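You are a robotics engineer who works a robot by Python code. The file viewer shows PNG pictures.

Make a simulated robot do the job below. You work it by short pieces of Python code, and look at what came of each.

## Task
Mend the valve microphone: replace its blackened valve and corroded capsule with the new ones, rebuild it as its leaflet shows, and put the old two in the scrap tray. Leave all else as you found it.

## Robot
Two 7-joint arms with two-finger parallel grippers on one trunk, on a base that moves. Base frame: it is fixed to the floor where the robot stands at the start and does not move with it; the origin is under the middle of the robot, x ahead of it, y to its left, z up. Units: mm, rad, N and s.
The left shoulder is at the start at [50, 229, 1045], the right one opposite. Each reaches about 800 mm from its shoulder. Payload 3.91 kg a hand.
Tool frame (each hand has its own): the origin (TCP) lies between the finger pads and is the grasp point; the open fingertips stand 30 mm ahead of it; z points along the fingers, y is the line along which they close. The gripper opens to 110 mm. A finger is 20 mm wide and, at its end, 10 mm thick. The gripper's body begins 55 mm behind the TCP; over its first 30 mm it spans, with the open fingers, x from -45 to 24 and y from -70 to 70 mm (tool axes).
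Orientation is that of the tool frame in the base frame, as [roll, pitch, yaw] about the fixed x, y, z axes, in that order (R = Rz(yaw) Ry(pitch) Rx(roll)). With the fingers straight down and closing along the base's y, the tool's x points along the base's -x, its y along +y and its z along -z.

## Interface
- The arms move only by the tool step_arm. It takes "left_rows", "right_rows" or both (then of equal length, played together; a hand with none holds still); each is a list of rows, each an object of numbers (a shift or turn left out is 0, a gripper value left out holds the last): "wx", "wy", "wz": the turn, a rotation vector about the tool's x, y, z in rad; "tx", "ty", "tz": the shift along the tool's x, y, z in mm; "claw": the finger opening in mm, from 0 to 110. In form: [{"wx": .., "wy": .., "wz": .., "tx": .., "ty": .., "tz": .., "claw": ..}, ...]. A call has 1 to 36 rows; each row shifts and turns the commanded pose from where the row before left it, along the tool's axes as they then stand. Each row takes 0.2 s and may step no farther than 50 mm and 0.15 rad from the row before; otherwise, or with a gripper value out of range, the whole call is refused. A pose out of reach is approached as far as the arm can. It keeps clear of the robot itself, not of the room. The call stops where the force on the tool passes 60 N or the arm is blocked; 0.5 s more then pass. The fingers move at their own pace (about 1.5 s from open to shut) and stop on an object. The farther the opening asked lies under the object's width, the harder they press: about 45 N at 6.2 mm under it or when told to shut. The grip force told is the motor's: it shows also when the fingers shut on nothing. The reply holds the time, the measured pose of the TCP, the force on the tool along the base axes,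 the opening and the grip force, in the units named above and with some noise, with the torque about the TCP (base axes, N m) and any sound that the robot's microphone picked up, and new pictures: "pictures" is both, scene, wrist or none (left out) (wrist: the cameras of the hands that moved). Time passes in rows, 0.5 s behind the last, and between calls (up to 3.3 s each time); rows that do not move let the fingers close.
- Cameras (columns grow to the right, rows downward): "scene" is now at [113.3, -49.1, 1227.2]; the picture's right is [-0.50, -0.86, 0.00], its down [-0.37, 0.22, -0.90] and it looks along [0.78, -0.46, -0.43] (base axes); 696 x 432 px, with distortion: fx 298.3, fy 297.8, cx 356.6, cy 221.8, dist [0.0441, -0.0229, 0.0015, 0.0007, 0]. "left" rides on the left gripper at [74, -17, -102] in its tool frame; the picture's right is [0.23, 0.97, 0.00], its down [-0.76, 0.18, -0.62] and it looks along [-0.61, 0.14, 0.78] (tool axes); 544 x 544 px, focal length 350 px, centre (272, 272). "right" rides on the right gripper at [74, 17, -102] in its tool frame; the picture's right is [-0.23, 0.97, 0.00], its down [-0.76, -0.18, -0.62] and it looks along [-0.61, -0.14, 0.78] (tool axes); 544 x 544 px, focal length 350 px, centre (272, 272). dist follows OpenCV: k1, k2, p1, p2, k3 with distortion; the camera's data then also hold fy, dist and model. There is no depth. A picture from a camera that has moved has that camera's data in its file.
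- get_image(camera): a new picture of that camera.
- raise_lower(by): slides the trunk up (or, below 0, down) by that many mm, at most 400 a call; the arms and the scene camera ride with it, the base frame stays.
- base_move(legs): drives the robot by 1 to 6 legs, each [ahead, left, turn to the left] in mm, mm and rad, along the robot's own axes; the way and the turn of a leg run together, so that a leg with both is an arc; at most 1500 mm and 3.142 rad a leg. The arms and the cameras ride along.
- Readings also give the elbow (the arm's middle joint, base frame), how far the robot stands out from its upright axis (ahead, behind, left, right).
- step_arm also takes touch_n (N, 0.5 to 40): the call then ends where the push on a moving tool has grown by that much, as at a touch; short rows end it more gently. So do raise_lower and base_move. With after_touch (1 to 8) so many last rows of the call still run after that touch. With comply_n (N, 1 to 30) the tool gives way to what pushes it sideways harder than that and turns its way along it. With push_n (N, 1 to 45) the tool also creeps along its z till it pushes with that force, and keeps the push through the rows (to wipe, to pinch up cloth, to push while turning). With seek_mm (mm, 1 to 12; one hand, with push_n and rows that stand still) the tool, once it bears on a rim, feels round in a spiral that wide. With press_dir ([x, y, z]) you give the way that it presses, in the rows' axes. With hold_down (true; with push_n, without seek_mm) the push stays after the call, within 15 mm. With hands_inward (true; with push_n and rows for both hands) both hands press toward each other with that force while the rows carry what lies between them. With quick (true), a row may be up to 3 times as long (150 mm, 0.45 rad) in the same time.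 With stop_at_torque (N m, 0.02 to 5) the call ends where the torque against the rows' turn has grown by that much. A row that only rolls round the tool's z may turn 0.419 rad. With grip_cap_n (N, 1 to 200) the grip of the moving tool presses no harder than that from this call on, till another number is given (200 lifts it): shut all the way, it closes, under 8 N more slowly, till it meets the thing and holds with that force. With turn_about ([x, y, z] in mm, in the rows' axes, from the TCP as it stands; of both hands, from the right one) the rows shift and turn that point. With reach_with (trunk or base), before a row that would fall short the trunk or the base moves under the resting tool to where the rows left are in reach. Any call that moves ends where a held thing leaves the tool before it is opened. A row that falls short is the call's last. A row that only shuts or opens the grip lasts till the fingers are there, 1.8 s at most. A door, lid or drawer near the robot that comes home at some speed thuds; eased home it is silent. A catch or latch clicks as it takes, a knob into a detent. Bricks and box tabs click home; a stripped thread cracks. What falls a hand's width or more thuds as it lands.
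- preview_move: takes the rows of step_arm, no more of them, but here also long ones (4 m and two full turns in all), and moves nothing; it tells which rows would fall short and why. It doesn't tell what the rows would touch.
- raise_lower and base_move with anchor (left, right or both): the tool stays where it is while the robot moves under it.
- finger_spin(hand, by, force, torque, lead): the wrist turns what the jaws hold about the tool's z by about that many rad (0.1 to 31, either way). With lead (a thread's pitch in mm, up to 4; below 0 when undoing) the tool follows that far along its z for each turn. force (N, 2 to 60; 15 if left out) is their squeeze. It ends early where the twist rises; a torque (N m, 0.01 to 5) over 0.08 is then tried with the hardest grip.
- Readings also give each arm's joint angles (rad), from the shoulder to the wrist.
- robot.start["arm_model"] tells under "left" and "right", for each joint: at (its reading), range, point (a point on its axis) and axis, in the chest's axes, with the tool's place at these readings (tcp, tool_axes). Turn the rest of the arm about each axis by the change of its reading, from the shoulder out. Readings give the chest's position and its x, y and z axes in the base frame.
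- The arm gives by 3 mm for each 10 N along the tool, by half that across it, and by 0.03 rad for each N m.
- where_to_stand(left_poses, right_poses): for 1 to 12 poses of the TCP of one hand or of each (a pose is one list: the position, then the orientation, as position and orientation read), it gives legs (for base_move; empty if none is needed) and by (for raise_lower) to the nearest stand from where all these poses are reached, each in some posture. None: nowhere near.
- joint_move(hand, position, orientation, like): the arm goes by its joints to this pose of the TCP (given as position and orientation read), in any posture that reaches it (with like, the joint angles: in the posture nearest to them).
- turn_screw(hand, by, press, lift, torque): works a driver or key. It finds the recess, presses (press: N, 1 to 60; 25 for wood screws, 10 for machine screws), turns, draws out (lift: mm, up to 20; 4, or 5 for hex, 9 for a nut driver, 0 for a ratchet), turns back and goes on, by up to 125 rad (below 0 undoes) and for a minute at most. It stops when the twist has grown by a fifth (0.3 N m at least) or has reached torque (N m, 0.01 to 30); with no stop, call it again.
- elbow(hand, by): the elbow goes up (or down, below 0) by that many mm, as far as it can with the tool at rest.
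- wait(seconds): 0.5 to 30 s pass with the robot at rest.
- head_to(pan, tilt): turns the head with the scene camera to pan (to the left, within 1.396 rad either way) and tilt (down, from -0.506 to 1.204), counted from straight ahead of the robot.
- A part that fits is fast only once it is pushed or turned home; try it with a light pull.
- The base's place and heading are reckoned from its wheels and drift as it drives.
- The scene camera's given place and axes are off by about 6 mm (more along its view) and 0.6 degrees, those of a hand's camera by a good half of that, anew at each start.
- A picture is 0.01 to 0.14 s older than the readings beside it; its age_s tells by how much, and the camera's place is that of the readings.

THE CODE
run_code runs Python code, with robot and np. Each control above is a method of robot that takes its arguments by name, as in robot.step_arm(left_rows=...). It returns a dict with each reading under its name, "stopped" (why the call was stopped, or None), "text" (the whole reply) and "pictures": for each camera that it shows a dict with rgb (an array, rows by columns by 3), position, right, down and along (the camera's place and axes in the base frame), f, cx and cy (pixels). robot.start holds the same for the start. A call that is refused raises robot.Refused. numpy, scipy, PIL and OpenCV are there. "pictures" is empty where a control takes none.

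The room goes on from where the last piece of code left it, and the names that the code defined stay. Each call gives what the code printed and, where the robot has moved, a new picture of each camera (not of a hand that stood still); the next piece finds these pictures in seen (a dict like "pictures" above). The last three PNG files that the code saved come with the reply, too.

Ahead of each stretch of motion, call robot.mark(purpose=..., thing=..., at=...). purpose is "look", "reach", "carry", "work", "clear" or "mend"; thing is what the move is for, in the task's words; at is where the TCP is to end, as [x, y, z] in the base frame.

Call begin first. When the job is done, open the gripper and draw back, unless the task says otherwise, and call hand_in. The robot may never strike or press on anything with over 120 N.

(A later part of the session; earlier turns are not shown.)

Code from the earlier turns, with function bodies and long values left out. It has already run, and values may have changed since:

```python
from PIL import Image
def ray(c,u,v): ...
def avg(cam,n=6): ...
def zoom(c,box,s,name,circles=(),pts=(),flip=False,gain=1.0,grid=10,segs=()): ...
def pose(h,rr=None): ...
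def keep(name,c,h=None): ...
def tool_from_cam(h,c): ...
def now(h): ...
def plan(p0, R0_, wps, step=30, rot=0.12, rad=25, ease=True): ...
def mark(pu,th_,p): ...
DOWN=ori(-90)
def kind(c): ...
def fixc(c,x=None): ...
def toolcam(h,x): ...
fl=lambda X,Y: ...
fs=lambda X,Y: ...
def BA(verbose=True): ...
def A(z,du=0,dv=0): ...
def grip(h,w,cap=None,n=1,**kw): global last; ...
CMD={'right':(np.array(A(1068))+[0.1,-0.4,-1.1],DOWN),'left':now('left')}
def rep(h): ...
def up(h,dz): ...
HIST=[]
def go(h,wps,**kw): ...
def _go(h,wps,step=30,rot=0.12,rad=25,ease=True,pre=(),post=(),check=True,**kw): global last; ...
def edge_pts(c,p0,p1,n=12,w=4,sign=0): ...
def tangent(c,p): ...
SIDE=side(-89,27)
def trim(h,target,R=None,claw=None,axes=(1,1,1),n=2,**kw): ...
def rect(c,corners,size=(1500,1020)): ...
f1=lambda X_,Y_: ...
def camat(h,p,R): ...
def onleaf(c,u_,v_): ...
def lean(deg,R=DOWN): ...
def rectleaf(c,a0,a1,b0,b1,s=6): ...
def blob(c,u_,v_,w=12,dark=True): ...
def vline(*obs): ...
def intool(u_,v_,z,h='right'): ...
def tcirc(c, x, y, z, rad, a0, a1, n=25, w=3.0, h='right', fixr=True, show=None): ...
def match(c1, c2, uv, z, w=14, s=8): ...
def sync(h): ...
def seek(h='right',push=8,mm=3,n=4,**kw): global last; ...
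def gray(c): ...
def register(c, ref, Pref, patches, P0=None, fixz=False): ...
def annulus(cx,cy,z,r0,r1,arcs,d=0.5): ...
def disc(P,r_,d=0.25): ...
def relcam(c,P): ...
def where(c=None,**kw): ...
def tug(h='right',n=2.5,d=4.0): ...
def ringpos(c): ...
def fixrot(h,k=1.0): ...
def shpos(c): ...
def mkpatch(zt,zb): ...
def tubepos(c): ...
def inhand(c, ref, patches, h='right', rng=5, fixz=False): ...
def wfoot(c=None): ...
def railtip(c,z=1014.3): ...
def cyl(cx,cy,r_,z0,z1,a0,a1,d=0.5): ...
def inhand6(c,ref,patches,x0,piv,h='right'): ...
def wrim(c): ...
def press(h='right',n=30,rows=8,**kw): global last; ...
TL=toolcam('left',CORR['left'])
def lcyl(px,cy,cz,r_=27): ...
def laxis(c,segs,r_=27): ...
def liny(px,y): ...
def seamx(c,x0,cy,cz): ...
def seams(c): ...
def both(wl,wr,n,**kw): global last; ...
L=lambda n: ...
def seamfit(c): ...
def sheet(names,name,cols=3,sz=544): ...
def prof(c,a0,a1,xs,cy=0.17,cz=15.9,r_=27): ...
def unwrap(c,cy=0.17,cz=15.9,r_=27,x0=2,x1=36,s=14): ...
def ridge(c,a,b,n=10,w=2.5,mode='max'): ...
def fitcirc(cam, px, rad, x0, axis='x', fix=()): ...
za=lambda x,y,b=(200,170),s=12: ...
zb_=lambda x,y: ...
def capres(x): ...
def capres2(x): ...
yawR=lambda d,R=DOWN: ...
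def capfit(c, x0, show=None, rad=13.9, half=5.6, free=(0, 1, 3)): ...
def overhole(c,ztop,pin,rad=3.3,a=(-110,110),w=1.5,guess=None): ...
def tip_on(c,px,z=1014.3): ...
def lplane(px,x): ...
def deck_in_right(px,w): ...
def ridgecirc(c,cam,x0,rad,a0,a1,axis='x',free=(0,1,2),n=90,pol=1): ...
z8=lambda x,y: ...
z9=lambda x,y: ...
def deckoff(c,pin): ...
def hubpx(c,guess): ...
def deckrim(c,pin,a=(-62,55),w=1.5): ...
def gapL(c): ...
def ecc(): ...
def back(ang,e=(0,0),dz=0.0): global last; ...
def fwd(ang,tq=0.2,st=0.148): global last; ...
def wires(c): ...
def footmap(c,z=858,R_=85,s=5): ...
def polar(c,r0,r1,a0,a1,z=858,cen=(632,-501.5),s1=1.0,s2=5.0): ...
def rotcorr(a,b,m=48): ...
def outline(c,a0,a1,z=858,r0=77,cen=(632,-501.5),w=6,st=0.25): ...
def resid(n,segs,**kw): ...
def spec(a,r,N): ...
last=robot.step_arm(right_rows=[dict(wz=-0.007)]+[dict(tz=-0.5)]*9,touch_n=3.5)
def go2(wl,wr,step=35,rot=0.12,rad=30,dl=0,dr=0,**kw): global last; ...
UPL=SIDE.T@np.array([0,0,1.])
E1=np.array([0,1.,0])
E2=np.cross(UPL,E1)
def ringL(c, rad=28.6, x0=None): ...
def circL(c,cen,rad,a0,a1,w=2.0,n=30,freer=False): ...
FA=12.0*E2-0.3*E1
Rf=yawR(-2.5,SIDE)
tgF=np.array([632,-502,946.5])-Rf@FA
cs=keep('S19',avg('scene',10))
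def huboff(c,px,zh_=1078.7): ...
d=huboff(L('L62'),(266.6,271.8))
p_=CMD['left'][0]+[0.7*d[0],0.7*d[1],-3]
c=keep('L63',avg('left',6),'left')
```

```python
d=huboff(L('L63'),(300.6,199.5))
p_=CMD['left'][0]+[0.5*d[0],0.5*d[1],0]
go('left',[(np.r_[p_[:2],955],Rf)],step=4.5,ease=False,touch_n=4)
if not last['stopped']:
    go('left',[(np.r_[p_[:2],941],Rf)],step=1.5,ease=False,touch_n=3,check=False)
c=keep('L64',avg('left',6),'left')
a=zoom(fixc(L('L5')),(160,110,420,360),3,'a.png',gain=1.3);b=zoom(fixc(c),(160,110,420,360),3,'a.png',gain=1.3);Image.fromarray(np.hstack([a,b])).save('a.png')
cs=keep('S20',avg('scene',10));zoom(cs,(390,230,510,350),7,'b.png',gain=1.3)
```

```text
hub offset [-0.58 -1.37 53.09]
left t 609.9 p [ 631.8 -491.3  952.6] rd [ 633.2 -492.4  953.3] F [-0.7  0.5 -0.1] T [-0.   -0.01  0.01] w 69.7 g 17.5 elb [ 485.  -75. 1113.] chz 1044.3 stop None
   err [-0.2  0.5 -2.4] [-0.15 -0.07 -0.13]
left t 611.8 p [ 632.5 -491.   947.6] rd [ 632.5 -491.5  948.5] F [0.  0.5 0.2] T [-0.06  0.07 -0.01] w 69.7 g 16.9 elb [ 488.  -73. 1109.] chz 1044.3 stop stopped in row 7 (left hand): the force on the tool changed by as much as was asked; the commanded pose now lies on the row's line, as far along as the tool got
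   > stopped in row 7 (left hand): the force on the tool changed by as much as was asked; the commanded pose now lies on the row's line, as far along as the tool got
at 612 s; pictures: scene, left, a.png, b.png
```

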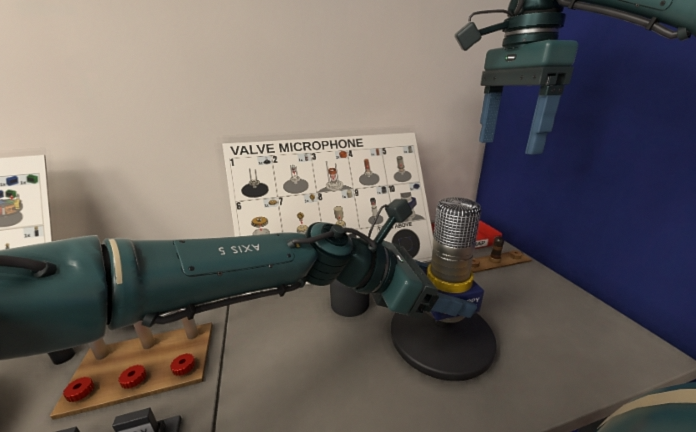

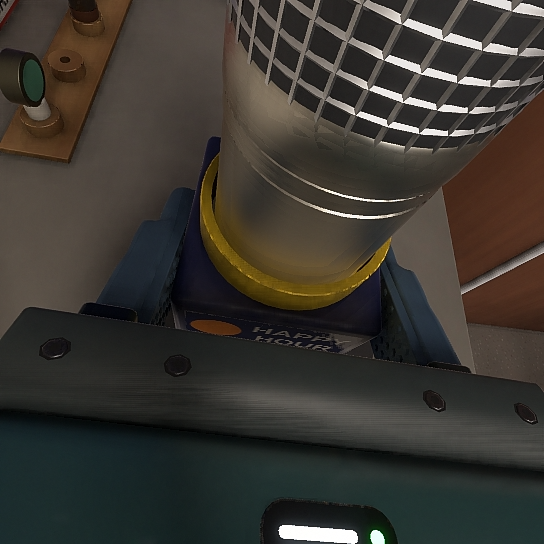

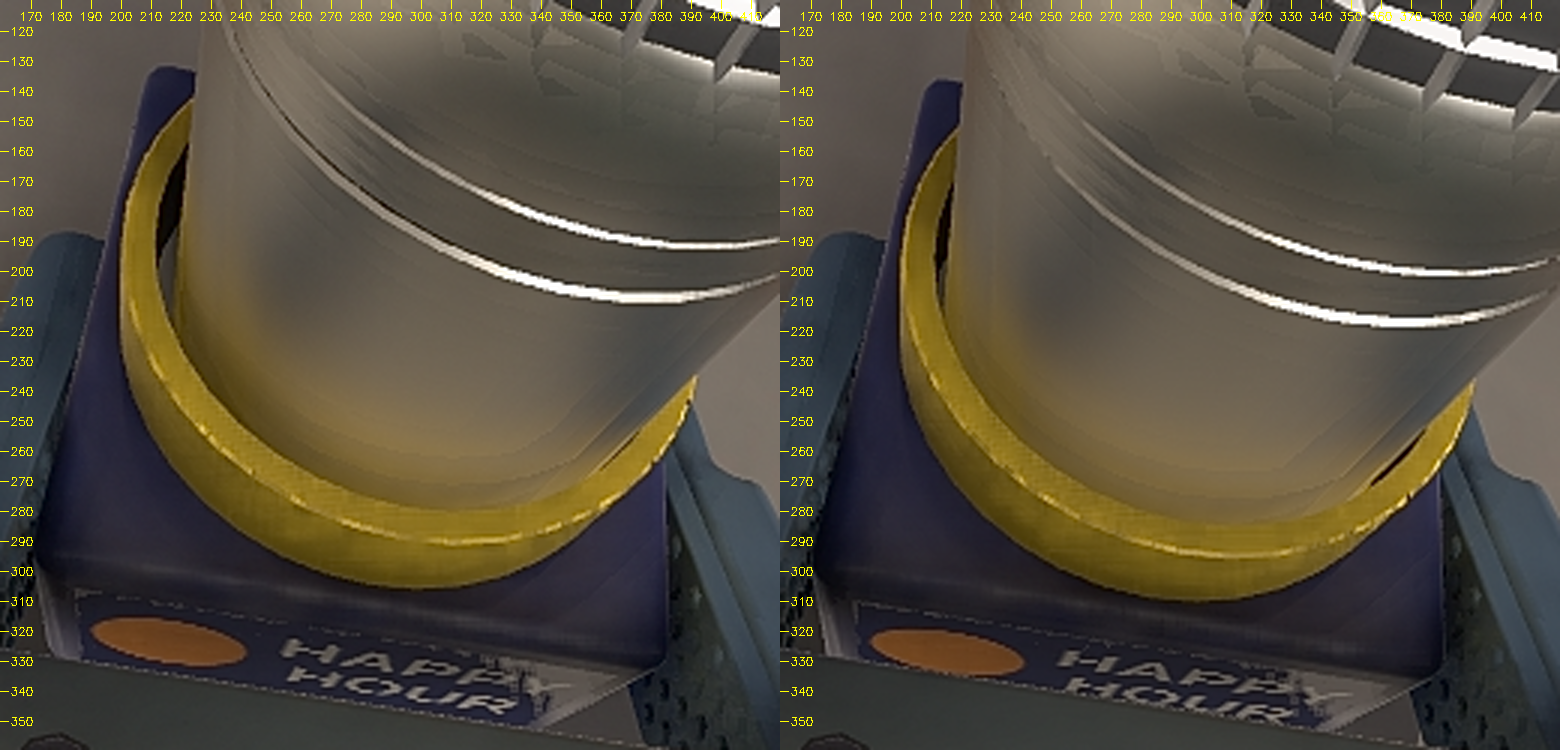

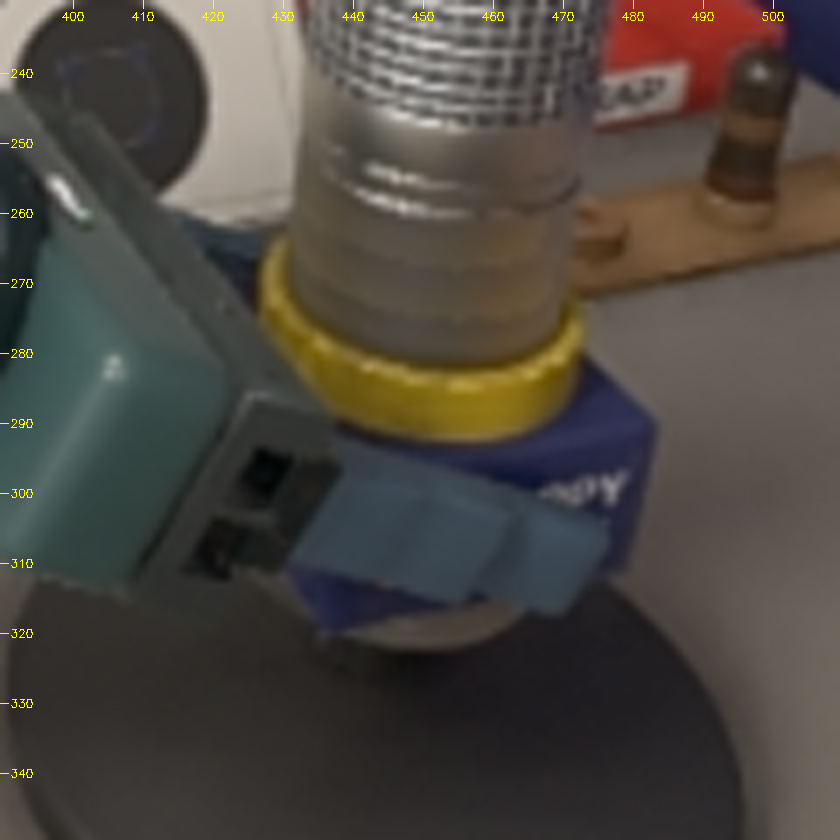

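```python
for h_ in HIST[:8]:
    if h_['h']=='right': print(h_['c0'].round(1),h_['cmd'].round(1),h_['true'].round(1),h_['q'].round(2),h_['stop'] and 'stop')
mark('clear','flag with its ring',(570,-190,1060))
grip('left',88)
pl=CMD['left'][0]
mark('reach','foam',(750,-385,896))
go2([(pl-75*Rf[:,2],Rf,88),((570,-190,1060),Rf,88)],[((735,-500,1165),DOWN,90),((750,-384,1110),DOWN,90),((750,-384,975),DOWN,90)],dr=3,rad=40)
print(last['right_joint angles'])
c=keep('R126',avg('right',4),'right')
zoom(fixc(c),(170,60,370,300),4,'a.png',gain=1.6,circles=[(750,-385,849,36)])
```

```text
[ 631.5 -502.2 1154.9] [ 750. -385.  904.] [ 749.5 -384.5  907.1] [-0.94  2.45  0.78  1.57 -1.07  1.26 -0.71] None
[ 750. -385.  904.] [ 750. -385.  888.] [ 749.8 -385.   895.4] [-0.96  2.46  0.77  1.57 -1.08  1.24 -0.71] stop
[ 750.  -385.   895.4] [ 775. -650. 1075.] [ 776.6 -650.5 1075.2] [-0.65  2.21  0.7   0.98 -1.13  1.79 -1.46] None
left t 612.4 p [ 632.4 -491.   947.5] rd [ 632.4 -491.6  948.4] F [ 0.3  0.7 -0.5] T [-0.03  0.01  0.02] w 88.0 g 0.1 elb [ 488.  -73. 1109.] chz 1044.3 stop None
left t 616.0 p [ 571.1 -189.6 1061.7] rd [ 569.9 -189.4 1061.4] F [-1.   0.5  0.6] T [-0.   -0.01  0.  ] w 88.0 g 0.1 elb [ 369.  191. 1191.] chz 1045.2 stop None
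   err [1.1 0.4 1.7] [-0.14 -0.11 -0.03]
right t 616.0 p [ 751.9 -384.1  974.8] rd [ 751.  -385.2  974.2] F [ 0.3 -0.2 -1.1] T [-0.01  0.    0.02] w 89.9 g 0.0 elb [ 537. -592. 1201.] chz 1045.2 stop None
   err [ 1.9 -0.1 -0.2] [ 0.05  0.24 -0.04]
[-0.859, 2.463, 0.852, 1.499, -1.012, 1.421, -0.749]
at 616 s; pictures: scene, right, left, a.png
```

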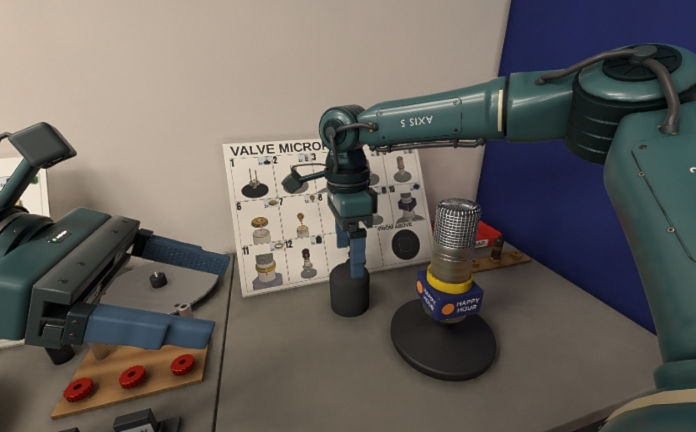

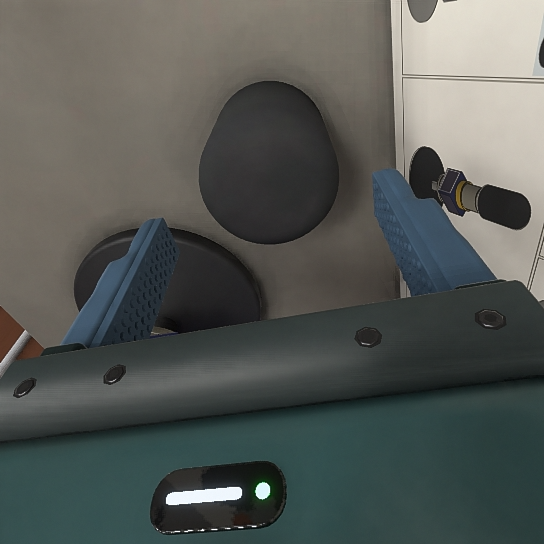

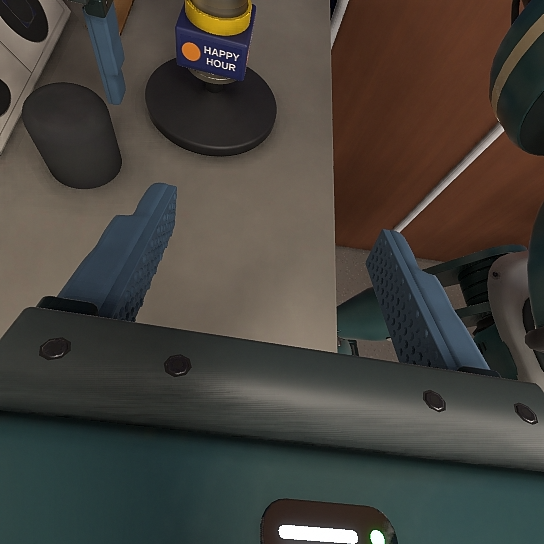

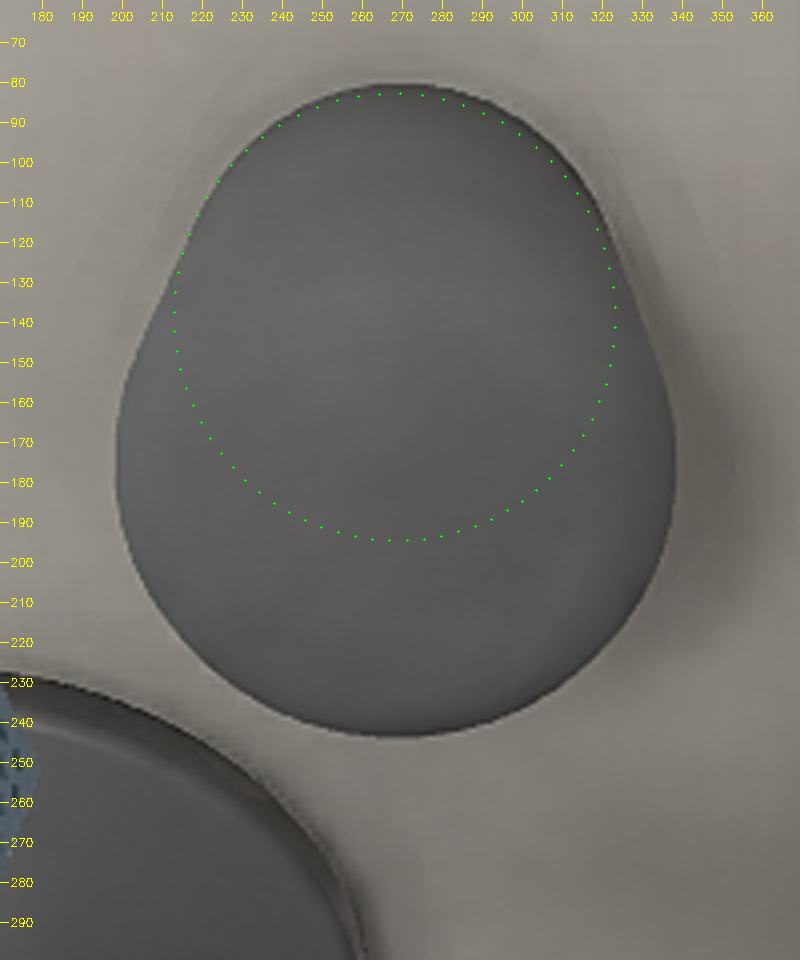

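```python
go('right',[((749.3,-383.3,902),DOWN,84)],step=16)
print(last['right_joint angles'])
grip('right',62,cap=12,n=2)
c=keep('R127',avg('right',4),'right');zt=(now('right')[0][2]+pose('right')[0][2])/2-849
FB=tcirc(c,0,0,zt,36,-60,60,w=3,fixr=False);FB2=tcirc(c,0,0,zt,36,-60,60,w=3);print(zt,FB,FB2)
print('first grip',tcirc(L('R7'),0,0,46.4,36,-60,60,w=3,fixr=False))
zoom(fixc(c),(150,60,390,340),4,'a.png',gain=1.8)
```

```text
right t 617.8 p [ 750.  -386.2  902.5] rd [ 749.8 -385.7  900.9] F [0.  0.1 0.3] T [-0.02 -0.04  0.  ] w 83.6 g 0.2 elb [ 550. -592. 1172.] chz 1045.3 stop None
   err [ 0.7 -2.9  0.5] [ 0.14  0.35 -0.08]
[-0.963, 2.438, 0.81, 1.574, -1.094, 1.269, -0.707]
right t 619.4 p [ 749.8 -386.3  902.6] rd [ 749.7 -385.8  901. ] F [-0.5 -0.3  0.1] T [ 0.   -0.03  0.  ] w 71.8 g 10.4 elb [ 550. -592. 1172.] chz 1045.3 stop None
52.807132233155926 [ 2.38 -0.27 36.    0.05] [ 2.37 -0.27 36.    0.06]
first grip [ 1.64 -0.29 34.88  0.39]
at 619 s; pictures: scene, right, a.png
```

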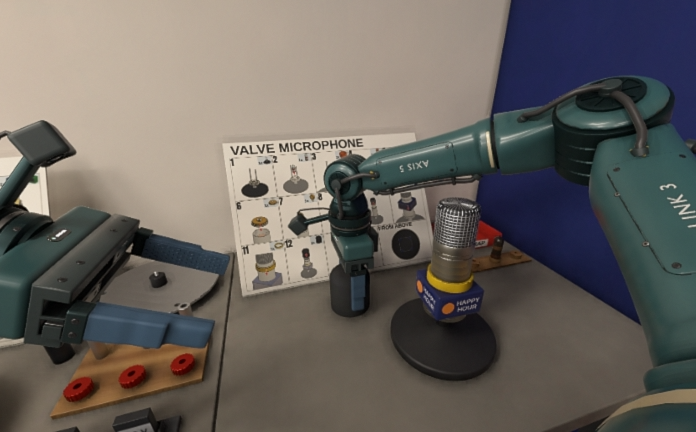

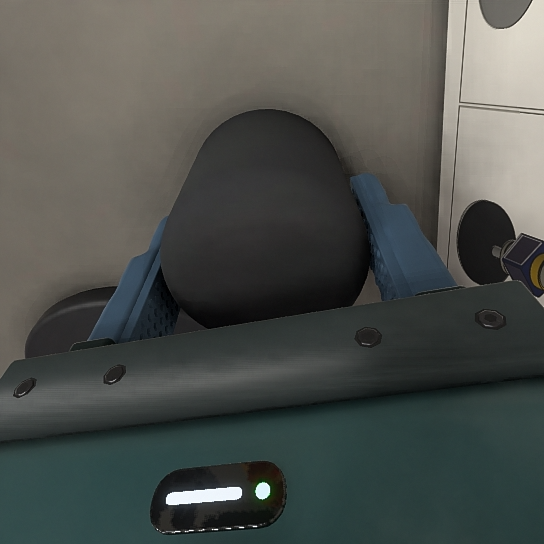

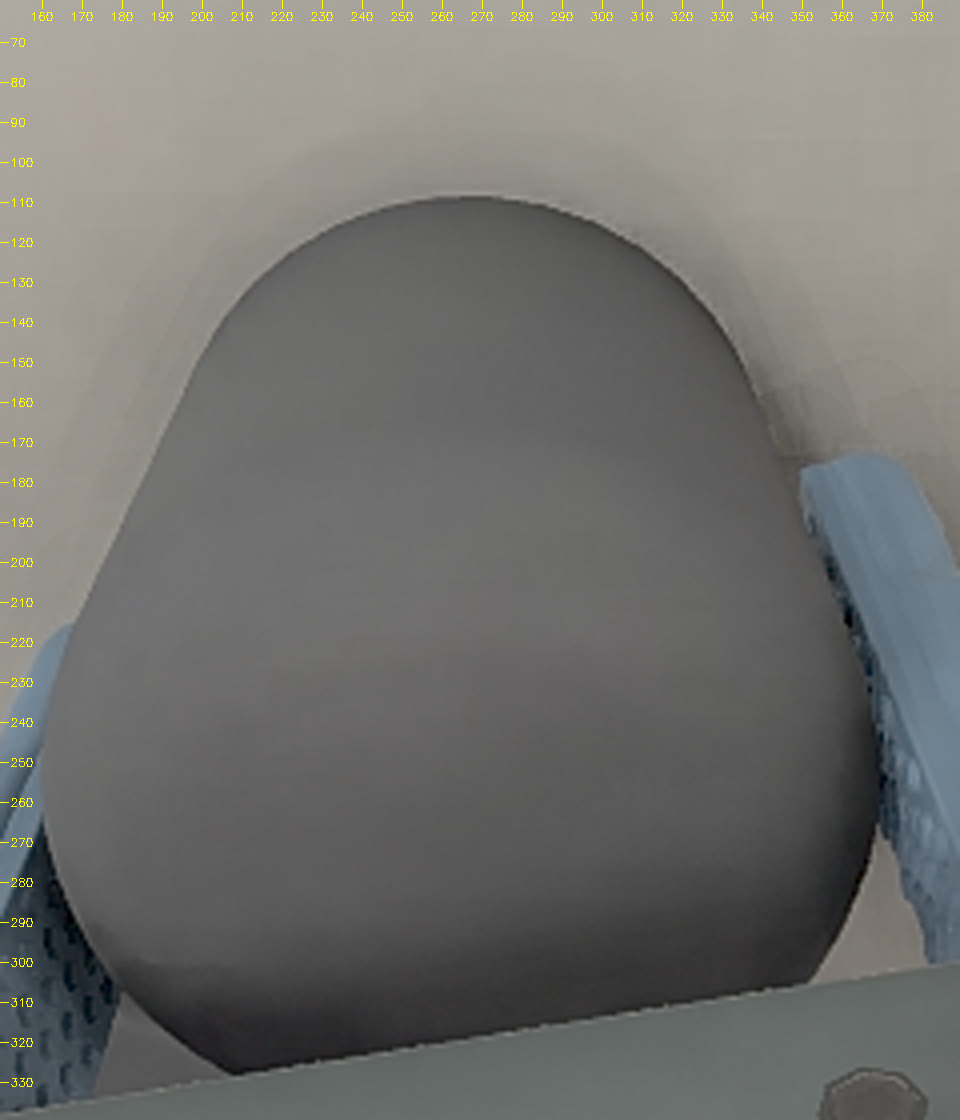

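```python
FBp=np.array([2.4,-0.27,52.8])
mark('carry','foam',(632.3,-504.4,1073))
go('right',[(up('right',150),DOWN),((735,-400,1165),DOWN),((636,-499,1172),DOWN),((632.8,-503.6,1141),DOWN)],step=40,rad=35)
c=keep('R128',avg('right',6),'right');P_=wfoot(c)
zoom(fixc(c),(200,30,340,150),8,'a.png',gain=1.6,circles=[(632,-502,971.4,31.25),(632,-502,1015.1,26.8)])
cs=keep('S21',avg('scene',10));zoom(cs,(410,130,510,260),7,'b.png',gain=1.5)
```

```text
right t 622.5 p [ 630.5 -506.8 1141.8] rd [ 631.7 -506.6 1141.4] F [-0.5 -0.1 -0.4] T [-0.03  0.01 -0.02] w 71.8 g 11.3 elb [ 407. -680. 1237.] chz 1045.2 stop None
   err [-2.3 -3.2  0.8] [ 0.15  0.24 -0.03]
   foot: [ 630.6 -501.9 1141.6] [0.77 0.96] rep [ 631.1 -506.7 1141.6] cmd [ 632.8 -503.6 1141. ]
at 622 s; pictures: scene, right, a.png, b.png
```

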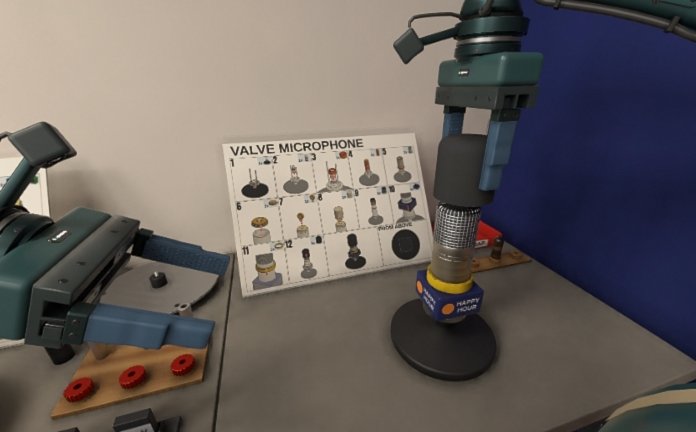

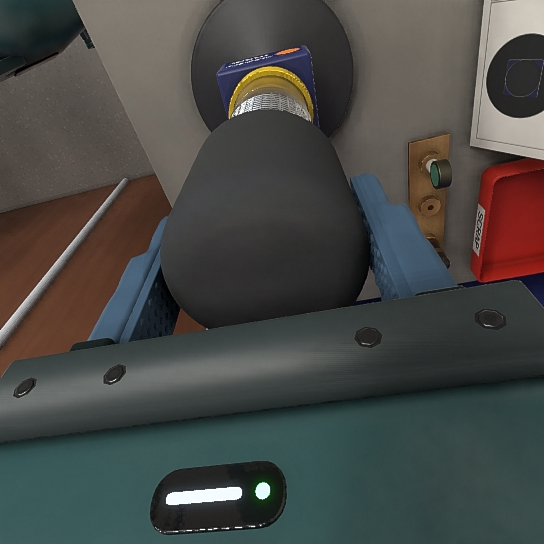

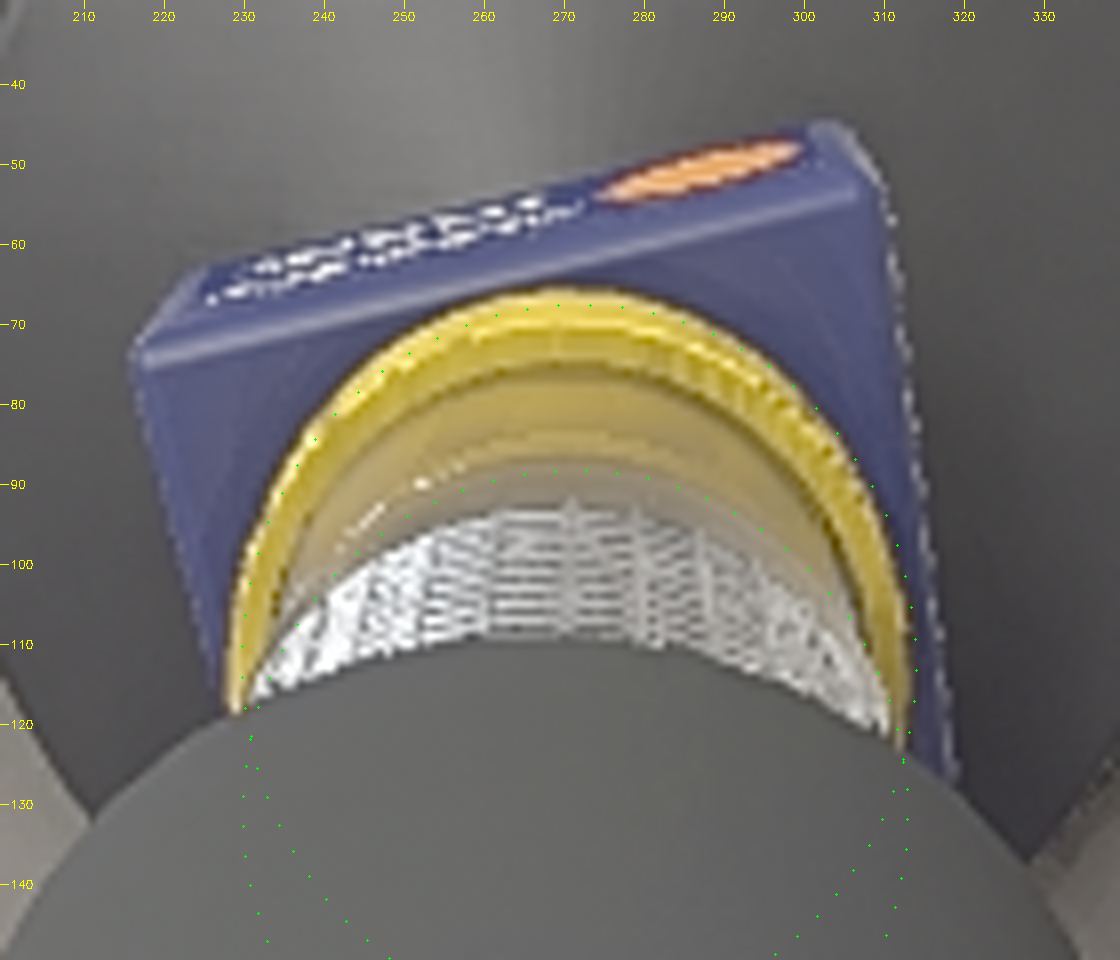

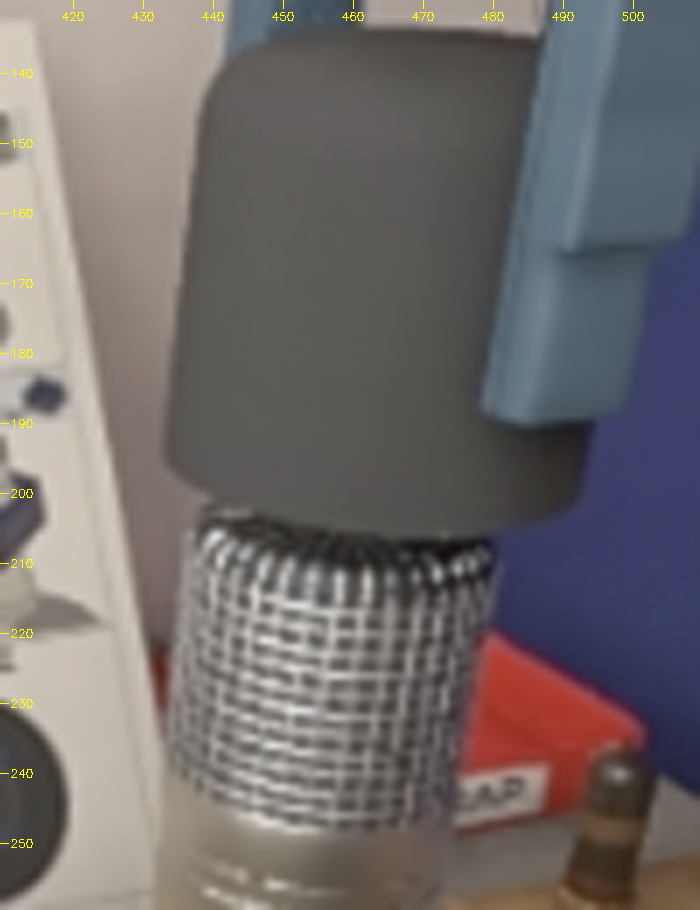

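```python
def foamoff(c,g=(5.5,1.0)):
    p,R=tool_from_cam('right',c);zt=(p[2]+c['tool'][0][2])/2-971.4
    h_=tcirc(c,g[0],g[1],zt,31.25,-75,75,w=1.6);d=R@(np.array([h_[0],h_[1],zt])-FBp)+[0.4,0.3,0];print('   ring',h_,'move',d.round(2));return d
d=foamoff(L('R128'),(6,0.5))
go('right',[(CMD['right'][0]+[0.7*d[0],0.7*d[1],-6],DOWN)],step=2.5,ease=False)
c=keep('R129',avg('right',6),'right');d=foamoff(c,(2.5,-0.5))
zoom(fixc(c),(200,30,340,150),8,'a.png',gain=1.6,circles=[(632,-502,971.4,31.25),(632,-502,1015.1,26.8)])
cs=keep('S22',avg('scene',10));zoom(cs,(410,130,510,260),7,'b.png',gain=1.5)
```

```text
ring [ 5.49  1.59 31.25  0.1 ] move [   1.78    3.7  -117.39]
right t 623.5 p [ 634.9 -502.7 1137.9] rd [ 634.7 -501.8 1136.2] F [ 0.2 -0.9 -0.2] T [-0.02 -0.01  0.  ] w 71.8 g 11.1 elb [ 409. -679. 1236.] chz 1045.2 stop None
   err [ 0.9 -1.7  2.9] [ 0.04  0.38 -0.07]
   ring [ 1.78 -1.49 31.25  0.17] move [  -1.56   -0.24 -112.82]
at 623 s; pictures: scene, right, a.png, b.png
```

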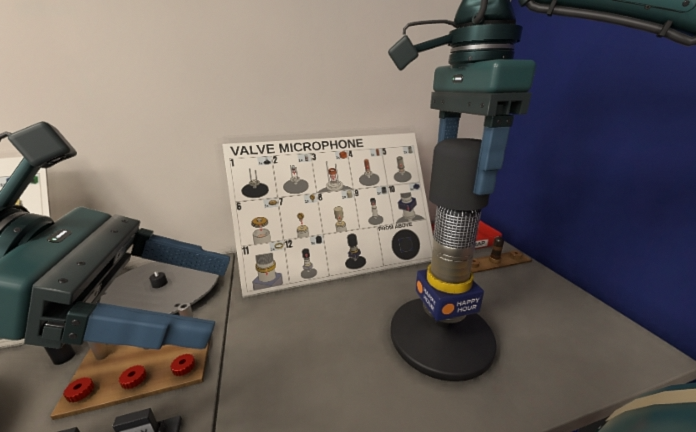

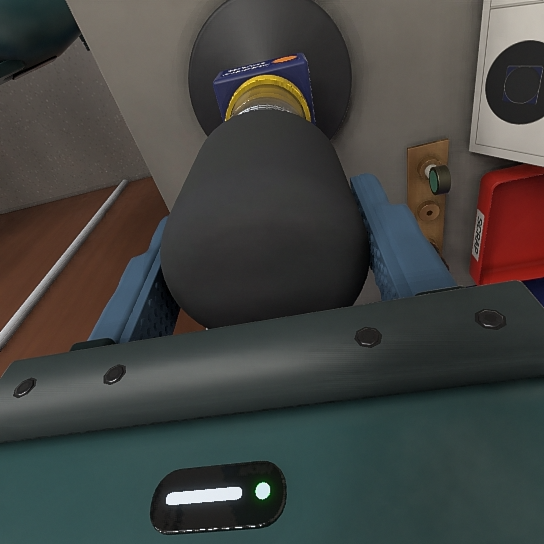

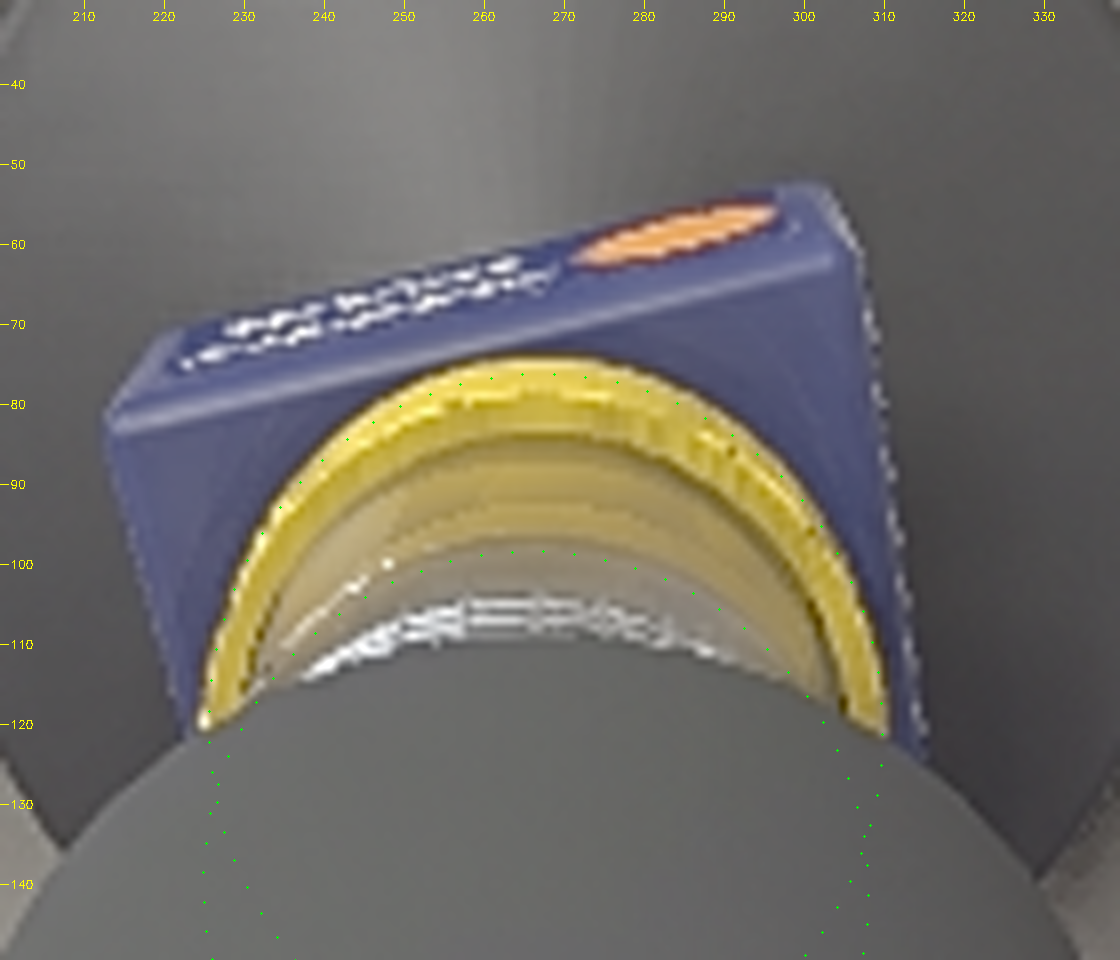

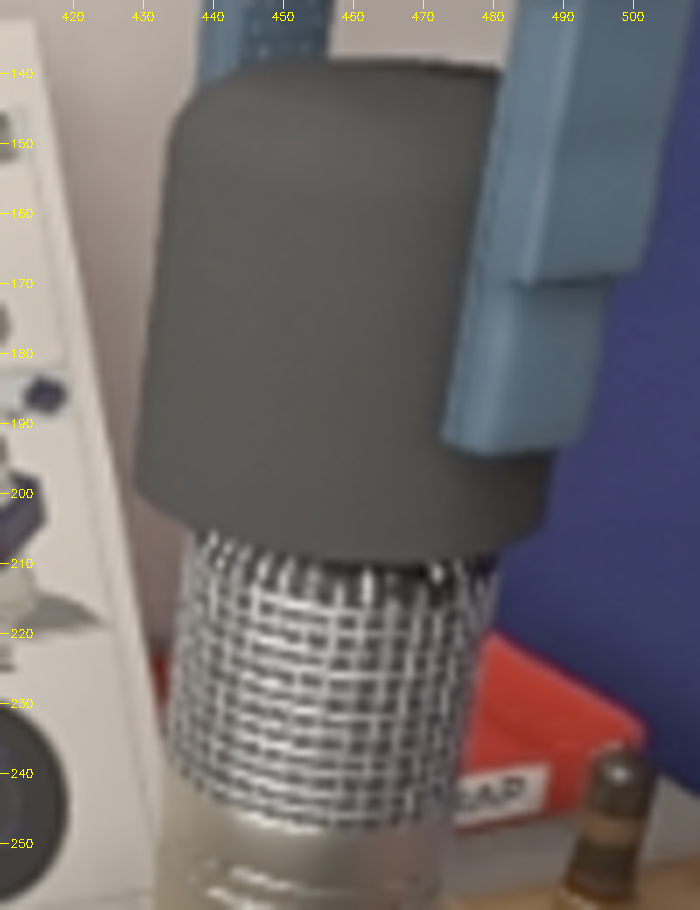

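```python
def foamoff(c,g=(2.4,-0.5)):
    p,R=tool_from_cam('right',c);zt=(p[2]+c['tool'][0][2])/2-959.6
    h_=tcirc(c,g[0],g[1],zt,31.25,-45,50,w=2.2);d=R@(np.array([h_[0],h_[1],zt])-FBp)+[0.4,0.3,0];print('   ring',h_,'move',d.round(2));return d
foamoff(L('R128'),(4,1));d=foamoff(L('R129'),(0.3,-1.5))
go('right',[(CMD['right'][0]+[0.55*d[0],0.55*d[1],-2],DOWN)],step=1.2,ease=False)
c=keep('R130',avg('right',6),'right');d=foamoff(c,(2.0,-0.5))
cs=keep('S23',avg('scene',10));zoom(cs,(410,170,510,250),9,'b.png',gain=1.5)
```

```text
ring [ 3.99  1.17 31.25  0.05] move [   1.31    2.23 -129.19]
   ring [ 0.1  -2.04 31.25  0.05] move [  -2.19   -1.91 -124.62]
right t 624.4 p [ 633.3 -504.5 1134.6] rd [ 635.5 -503.7 1134.7] F [-0.1 -0.4  0.3] T [ 0.01 -0.03 -0.01] w 71.8 g 10.9 elb [ 407. -680. 1237.] chz 1045.2 stop None
   err [ 0.5 -2.5  1.6] [0.05 0.31 0.01]
   ring [ 1.45 -1.86 31.25  0.06] move [  -1.85   -0.55 -122.26]
at 624 s; pictures: scene, b.png
```

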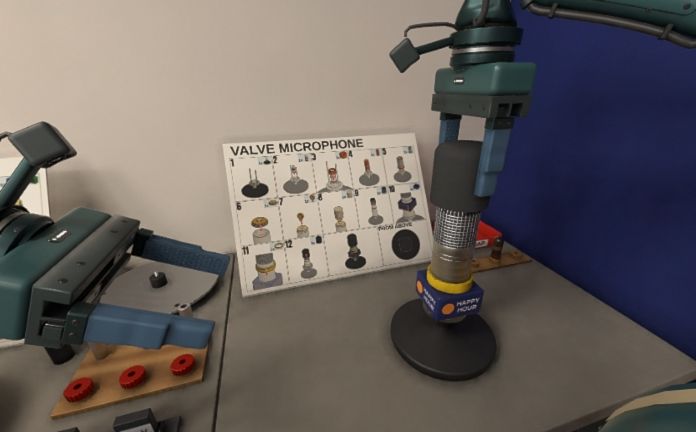

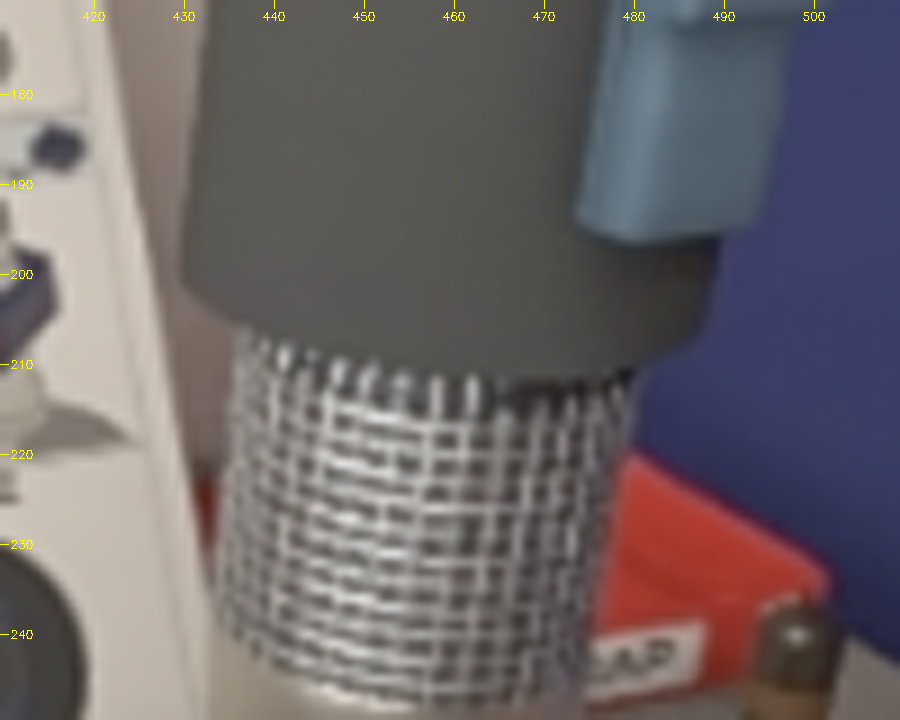

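```python
p_=CMD['right'][0]+[-1.1,-0.3,-1.5]
go('right',[(p_,DOWN),(np.r_[p_[:2],1082],DOWN)],step=3,rad=0.5,ease=False,touch_n=3,check=False)
if not last['stopped']:
    go('right',[(np.r_[p_[:2],1066],DOWN)],step=1.5,ease=False,touch_n=2.5,check=False)
c=keep('R131',avg('right',6),'right')
cs=keep('S24',avg('scene',10));zoom(cs,(400,170,510,330),6,'b.png',gain=1.5)
```

```text
right t 628.4 p [ 632.4 -503.8 1083. ] rd [ 632.3 -504.3 1083. ] F [ 0.1  0.4 -0.3] T [ 0.01  0.02 -0.03] w 71.8 g 11.1 elb [ 413. -696. 1216.] chz 1045.2 stop None
   err [ 0.7 -1.5  1. ] [0.06 0.25 0.03]
right t 630.6 p [ 631.8 -504.5 1072.2] rd [ 632.2 -504.4 1071.8] F [ 0.1 -1.2  1.1] T [ 0.03 -0.03  0.  ] w 71.8 g 11.7 elb [ 411. -700. 1212.] chz 1045.1 stop stopped in row 9 (right hand): the force on the tool changed by as much as was asked; the commanded pose now lies on the row's line, as far along as the tool got
   > stopped in row 9 (right hand): the force on the tool changed by as much as was asked; the commanded pose now lies on the row's line, as far along as the tool got
at 631 s; pictures: scene, right, b.png
```

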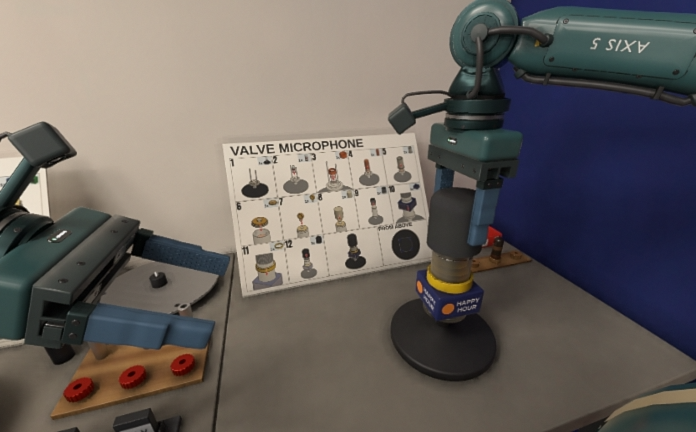

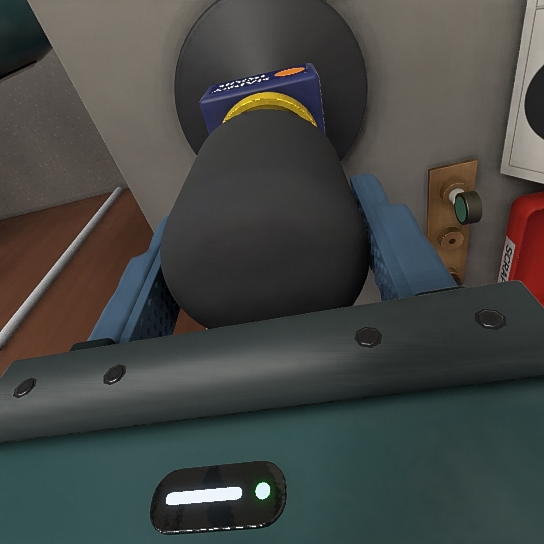

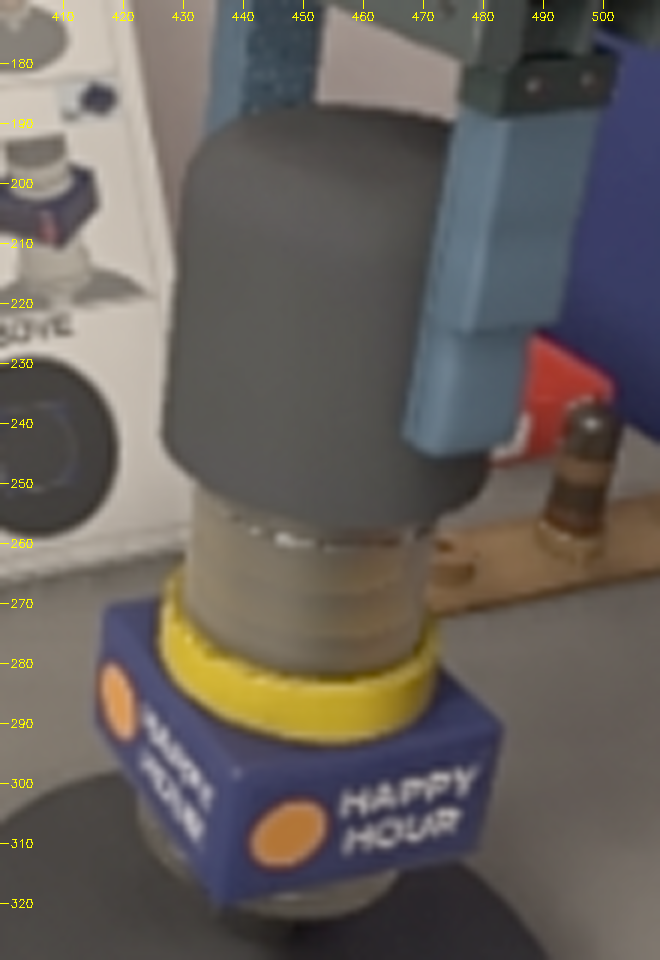

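```python
c=L('R125')
zoom(fixc(c),(320,10,544,240),5,'a.png',gain=1.3,segs=[((850,-640,876),(965,-640,876)),((965,-640,876),(965,-804,876)),((965,-804,876),(850,-804,876)),((850,-804,876),(850,-640,876))],pts=[(792,-732.5,864.6),(789,-620.3,864.6),(920,-750,852),(915,-715,852)])
zoom(fixc(L('L62')),(0,60,170,270),5,'b.png',gain=1.3,segs=[((850,-640,876),(965,-640,876)),((850,-804,876),(850,-640,876)),((965,-804,876),(850,-804,876))],pts=[(792,-732.5,864.6),(792,-732.5,920),(789,-620.3,864.6)])
for ln_,tip,zt in((32,(922,-755,852),57.5),(36,(922,-755,852),57.5),(35,(915,-715,852),53),(40,(915,-715,852),53)):
    R_=lean(ln_);p_=np.array(tip)-zt*R_[:,2]
    x=robot.preview_move(right_rows=plan(*CMD['right'],[((790,-720,1000),DOWN),(p_+[-25,0,60],R_),(p_,R_)],45,0.14,30,False));print(ln_,p_.round(0),x['text'])
```

```text
32 [ 892. -755.  901.] every row is in reach
36 [ 888. -755.  899.] every row is in reach
35 [ 885. -715.  895.] every row is in reach
40 [ 881. -715.  893.] every row is in reach
at 631 s; pictures: scene, a.png, b.png
```

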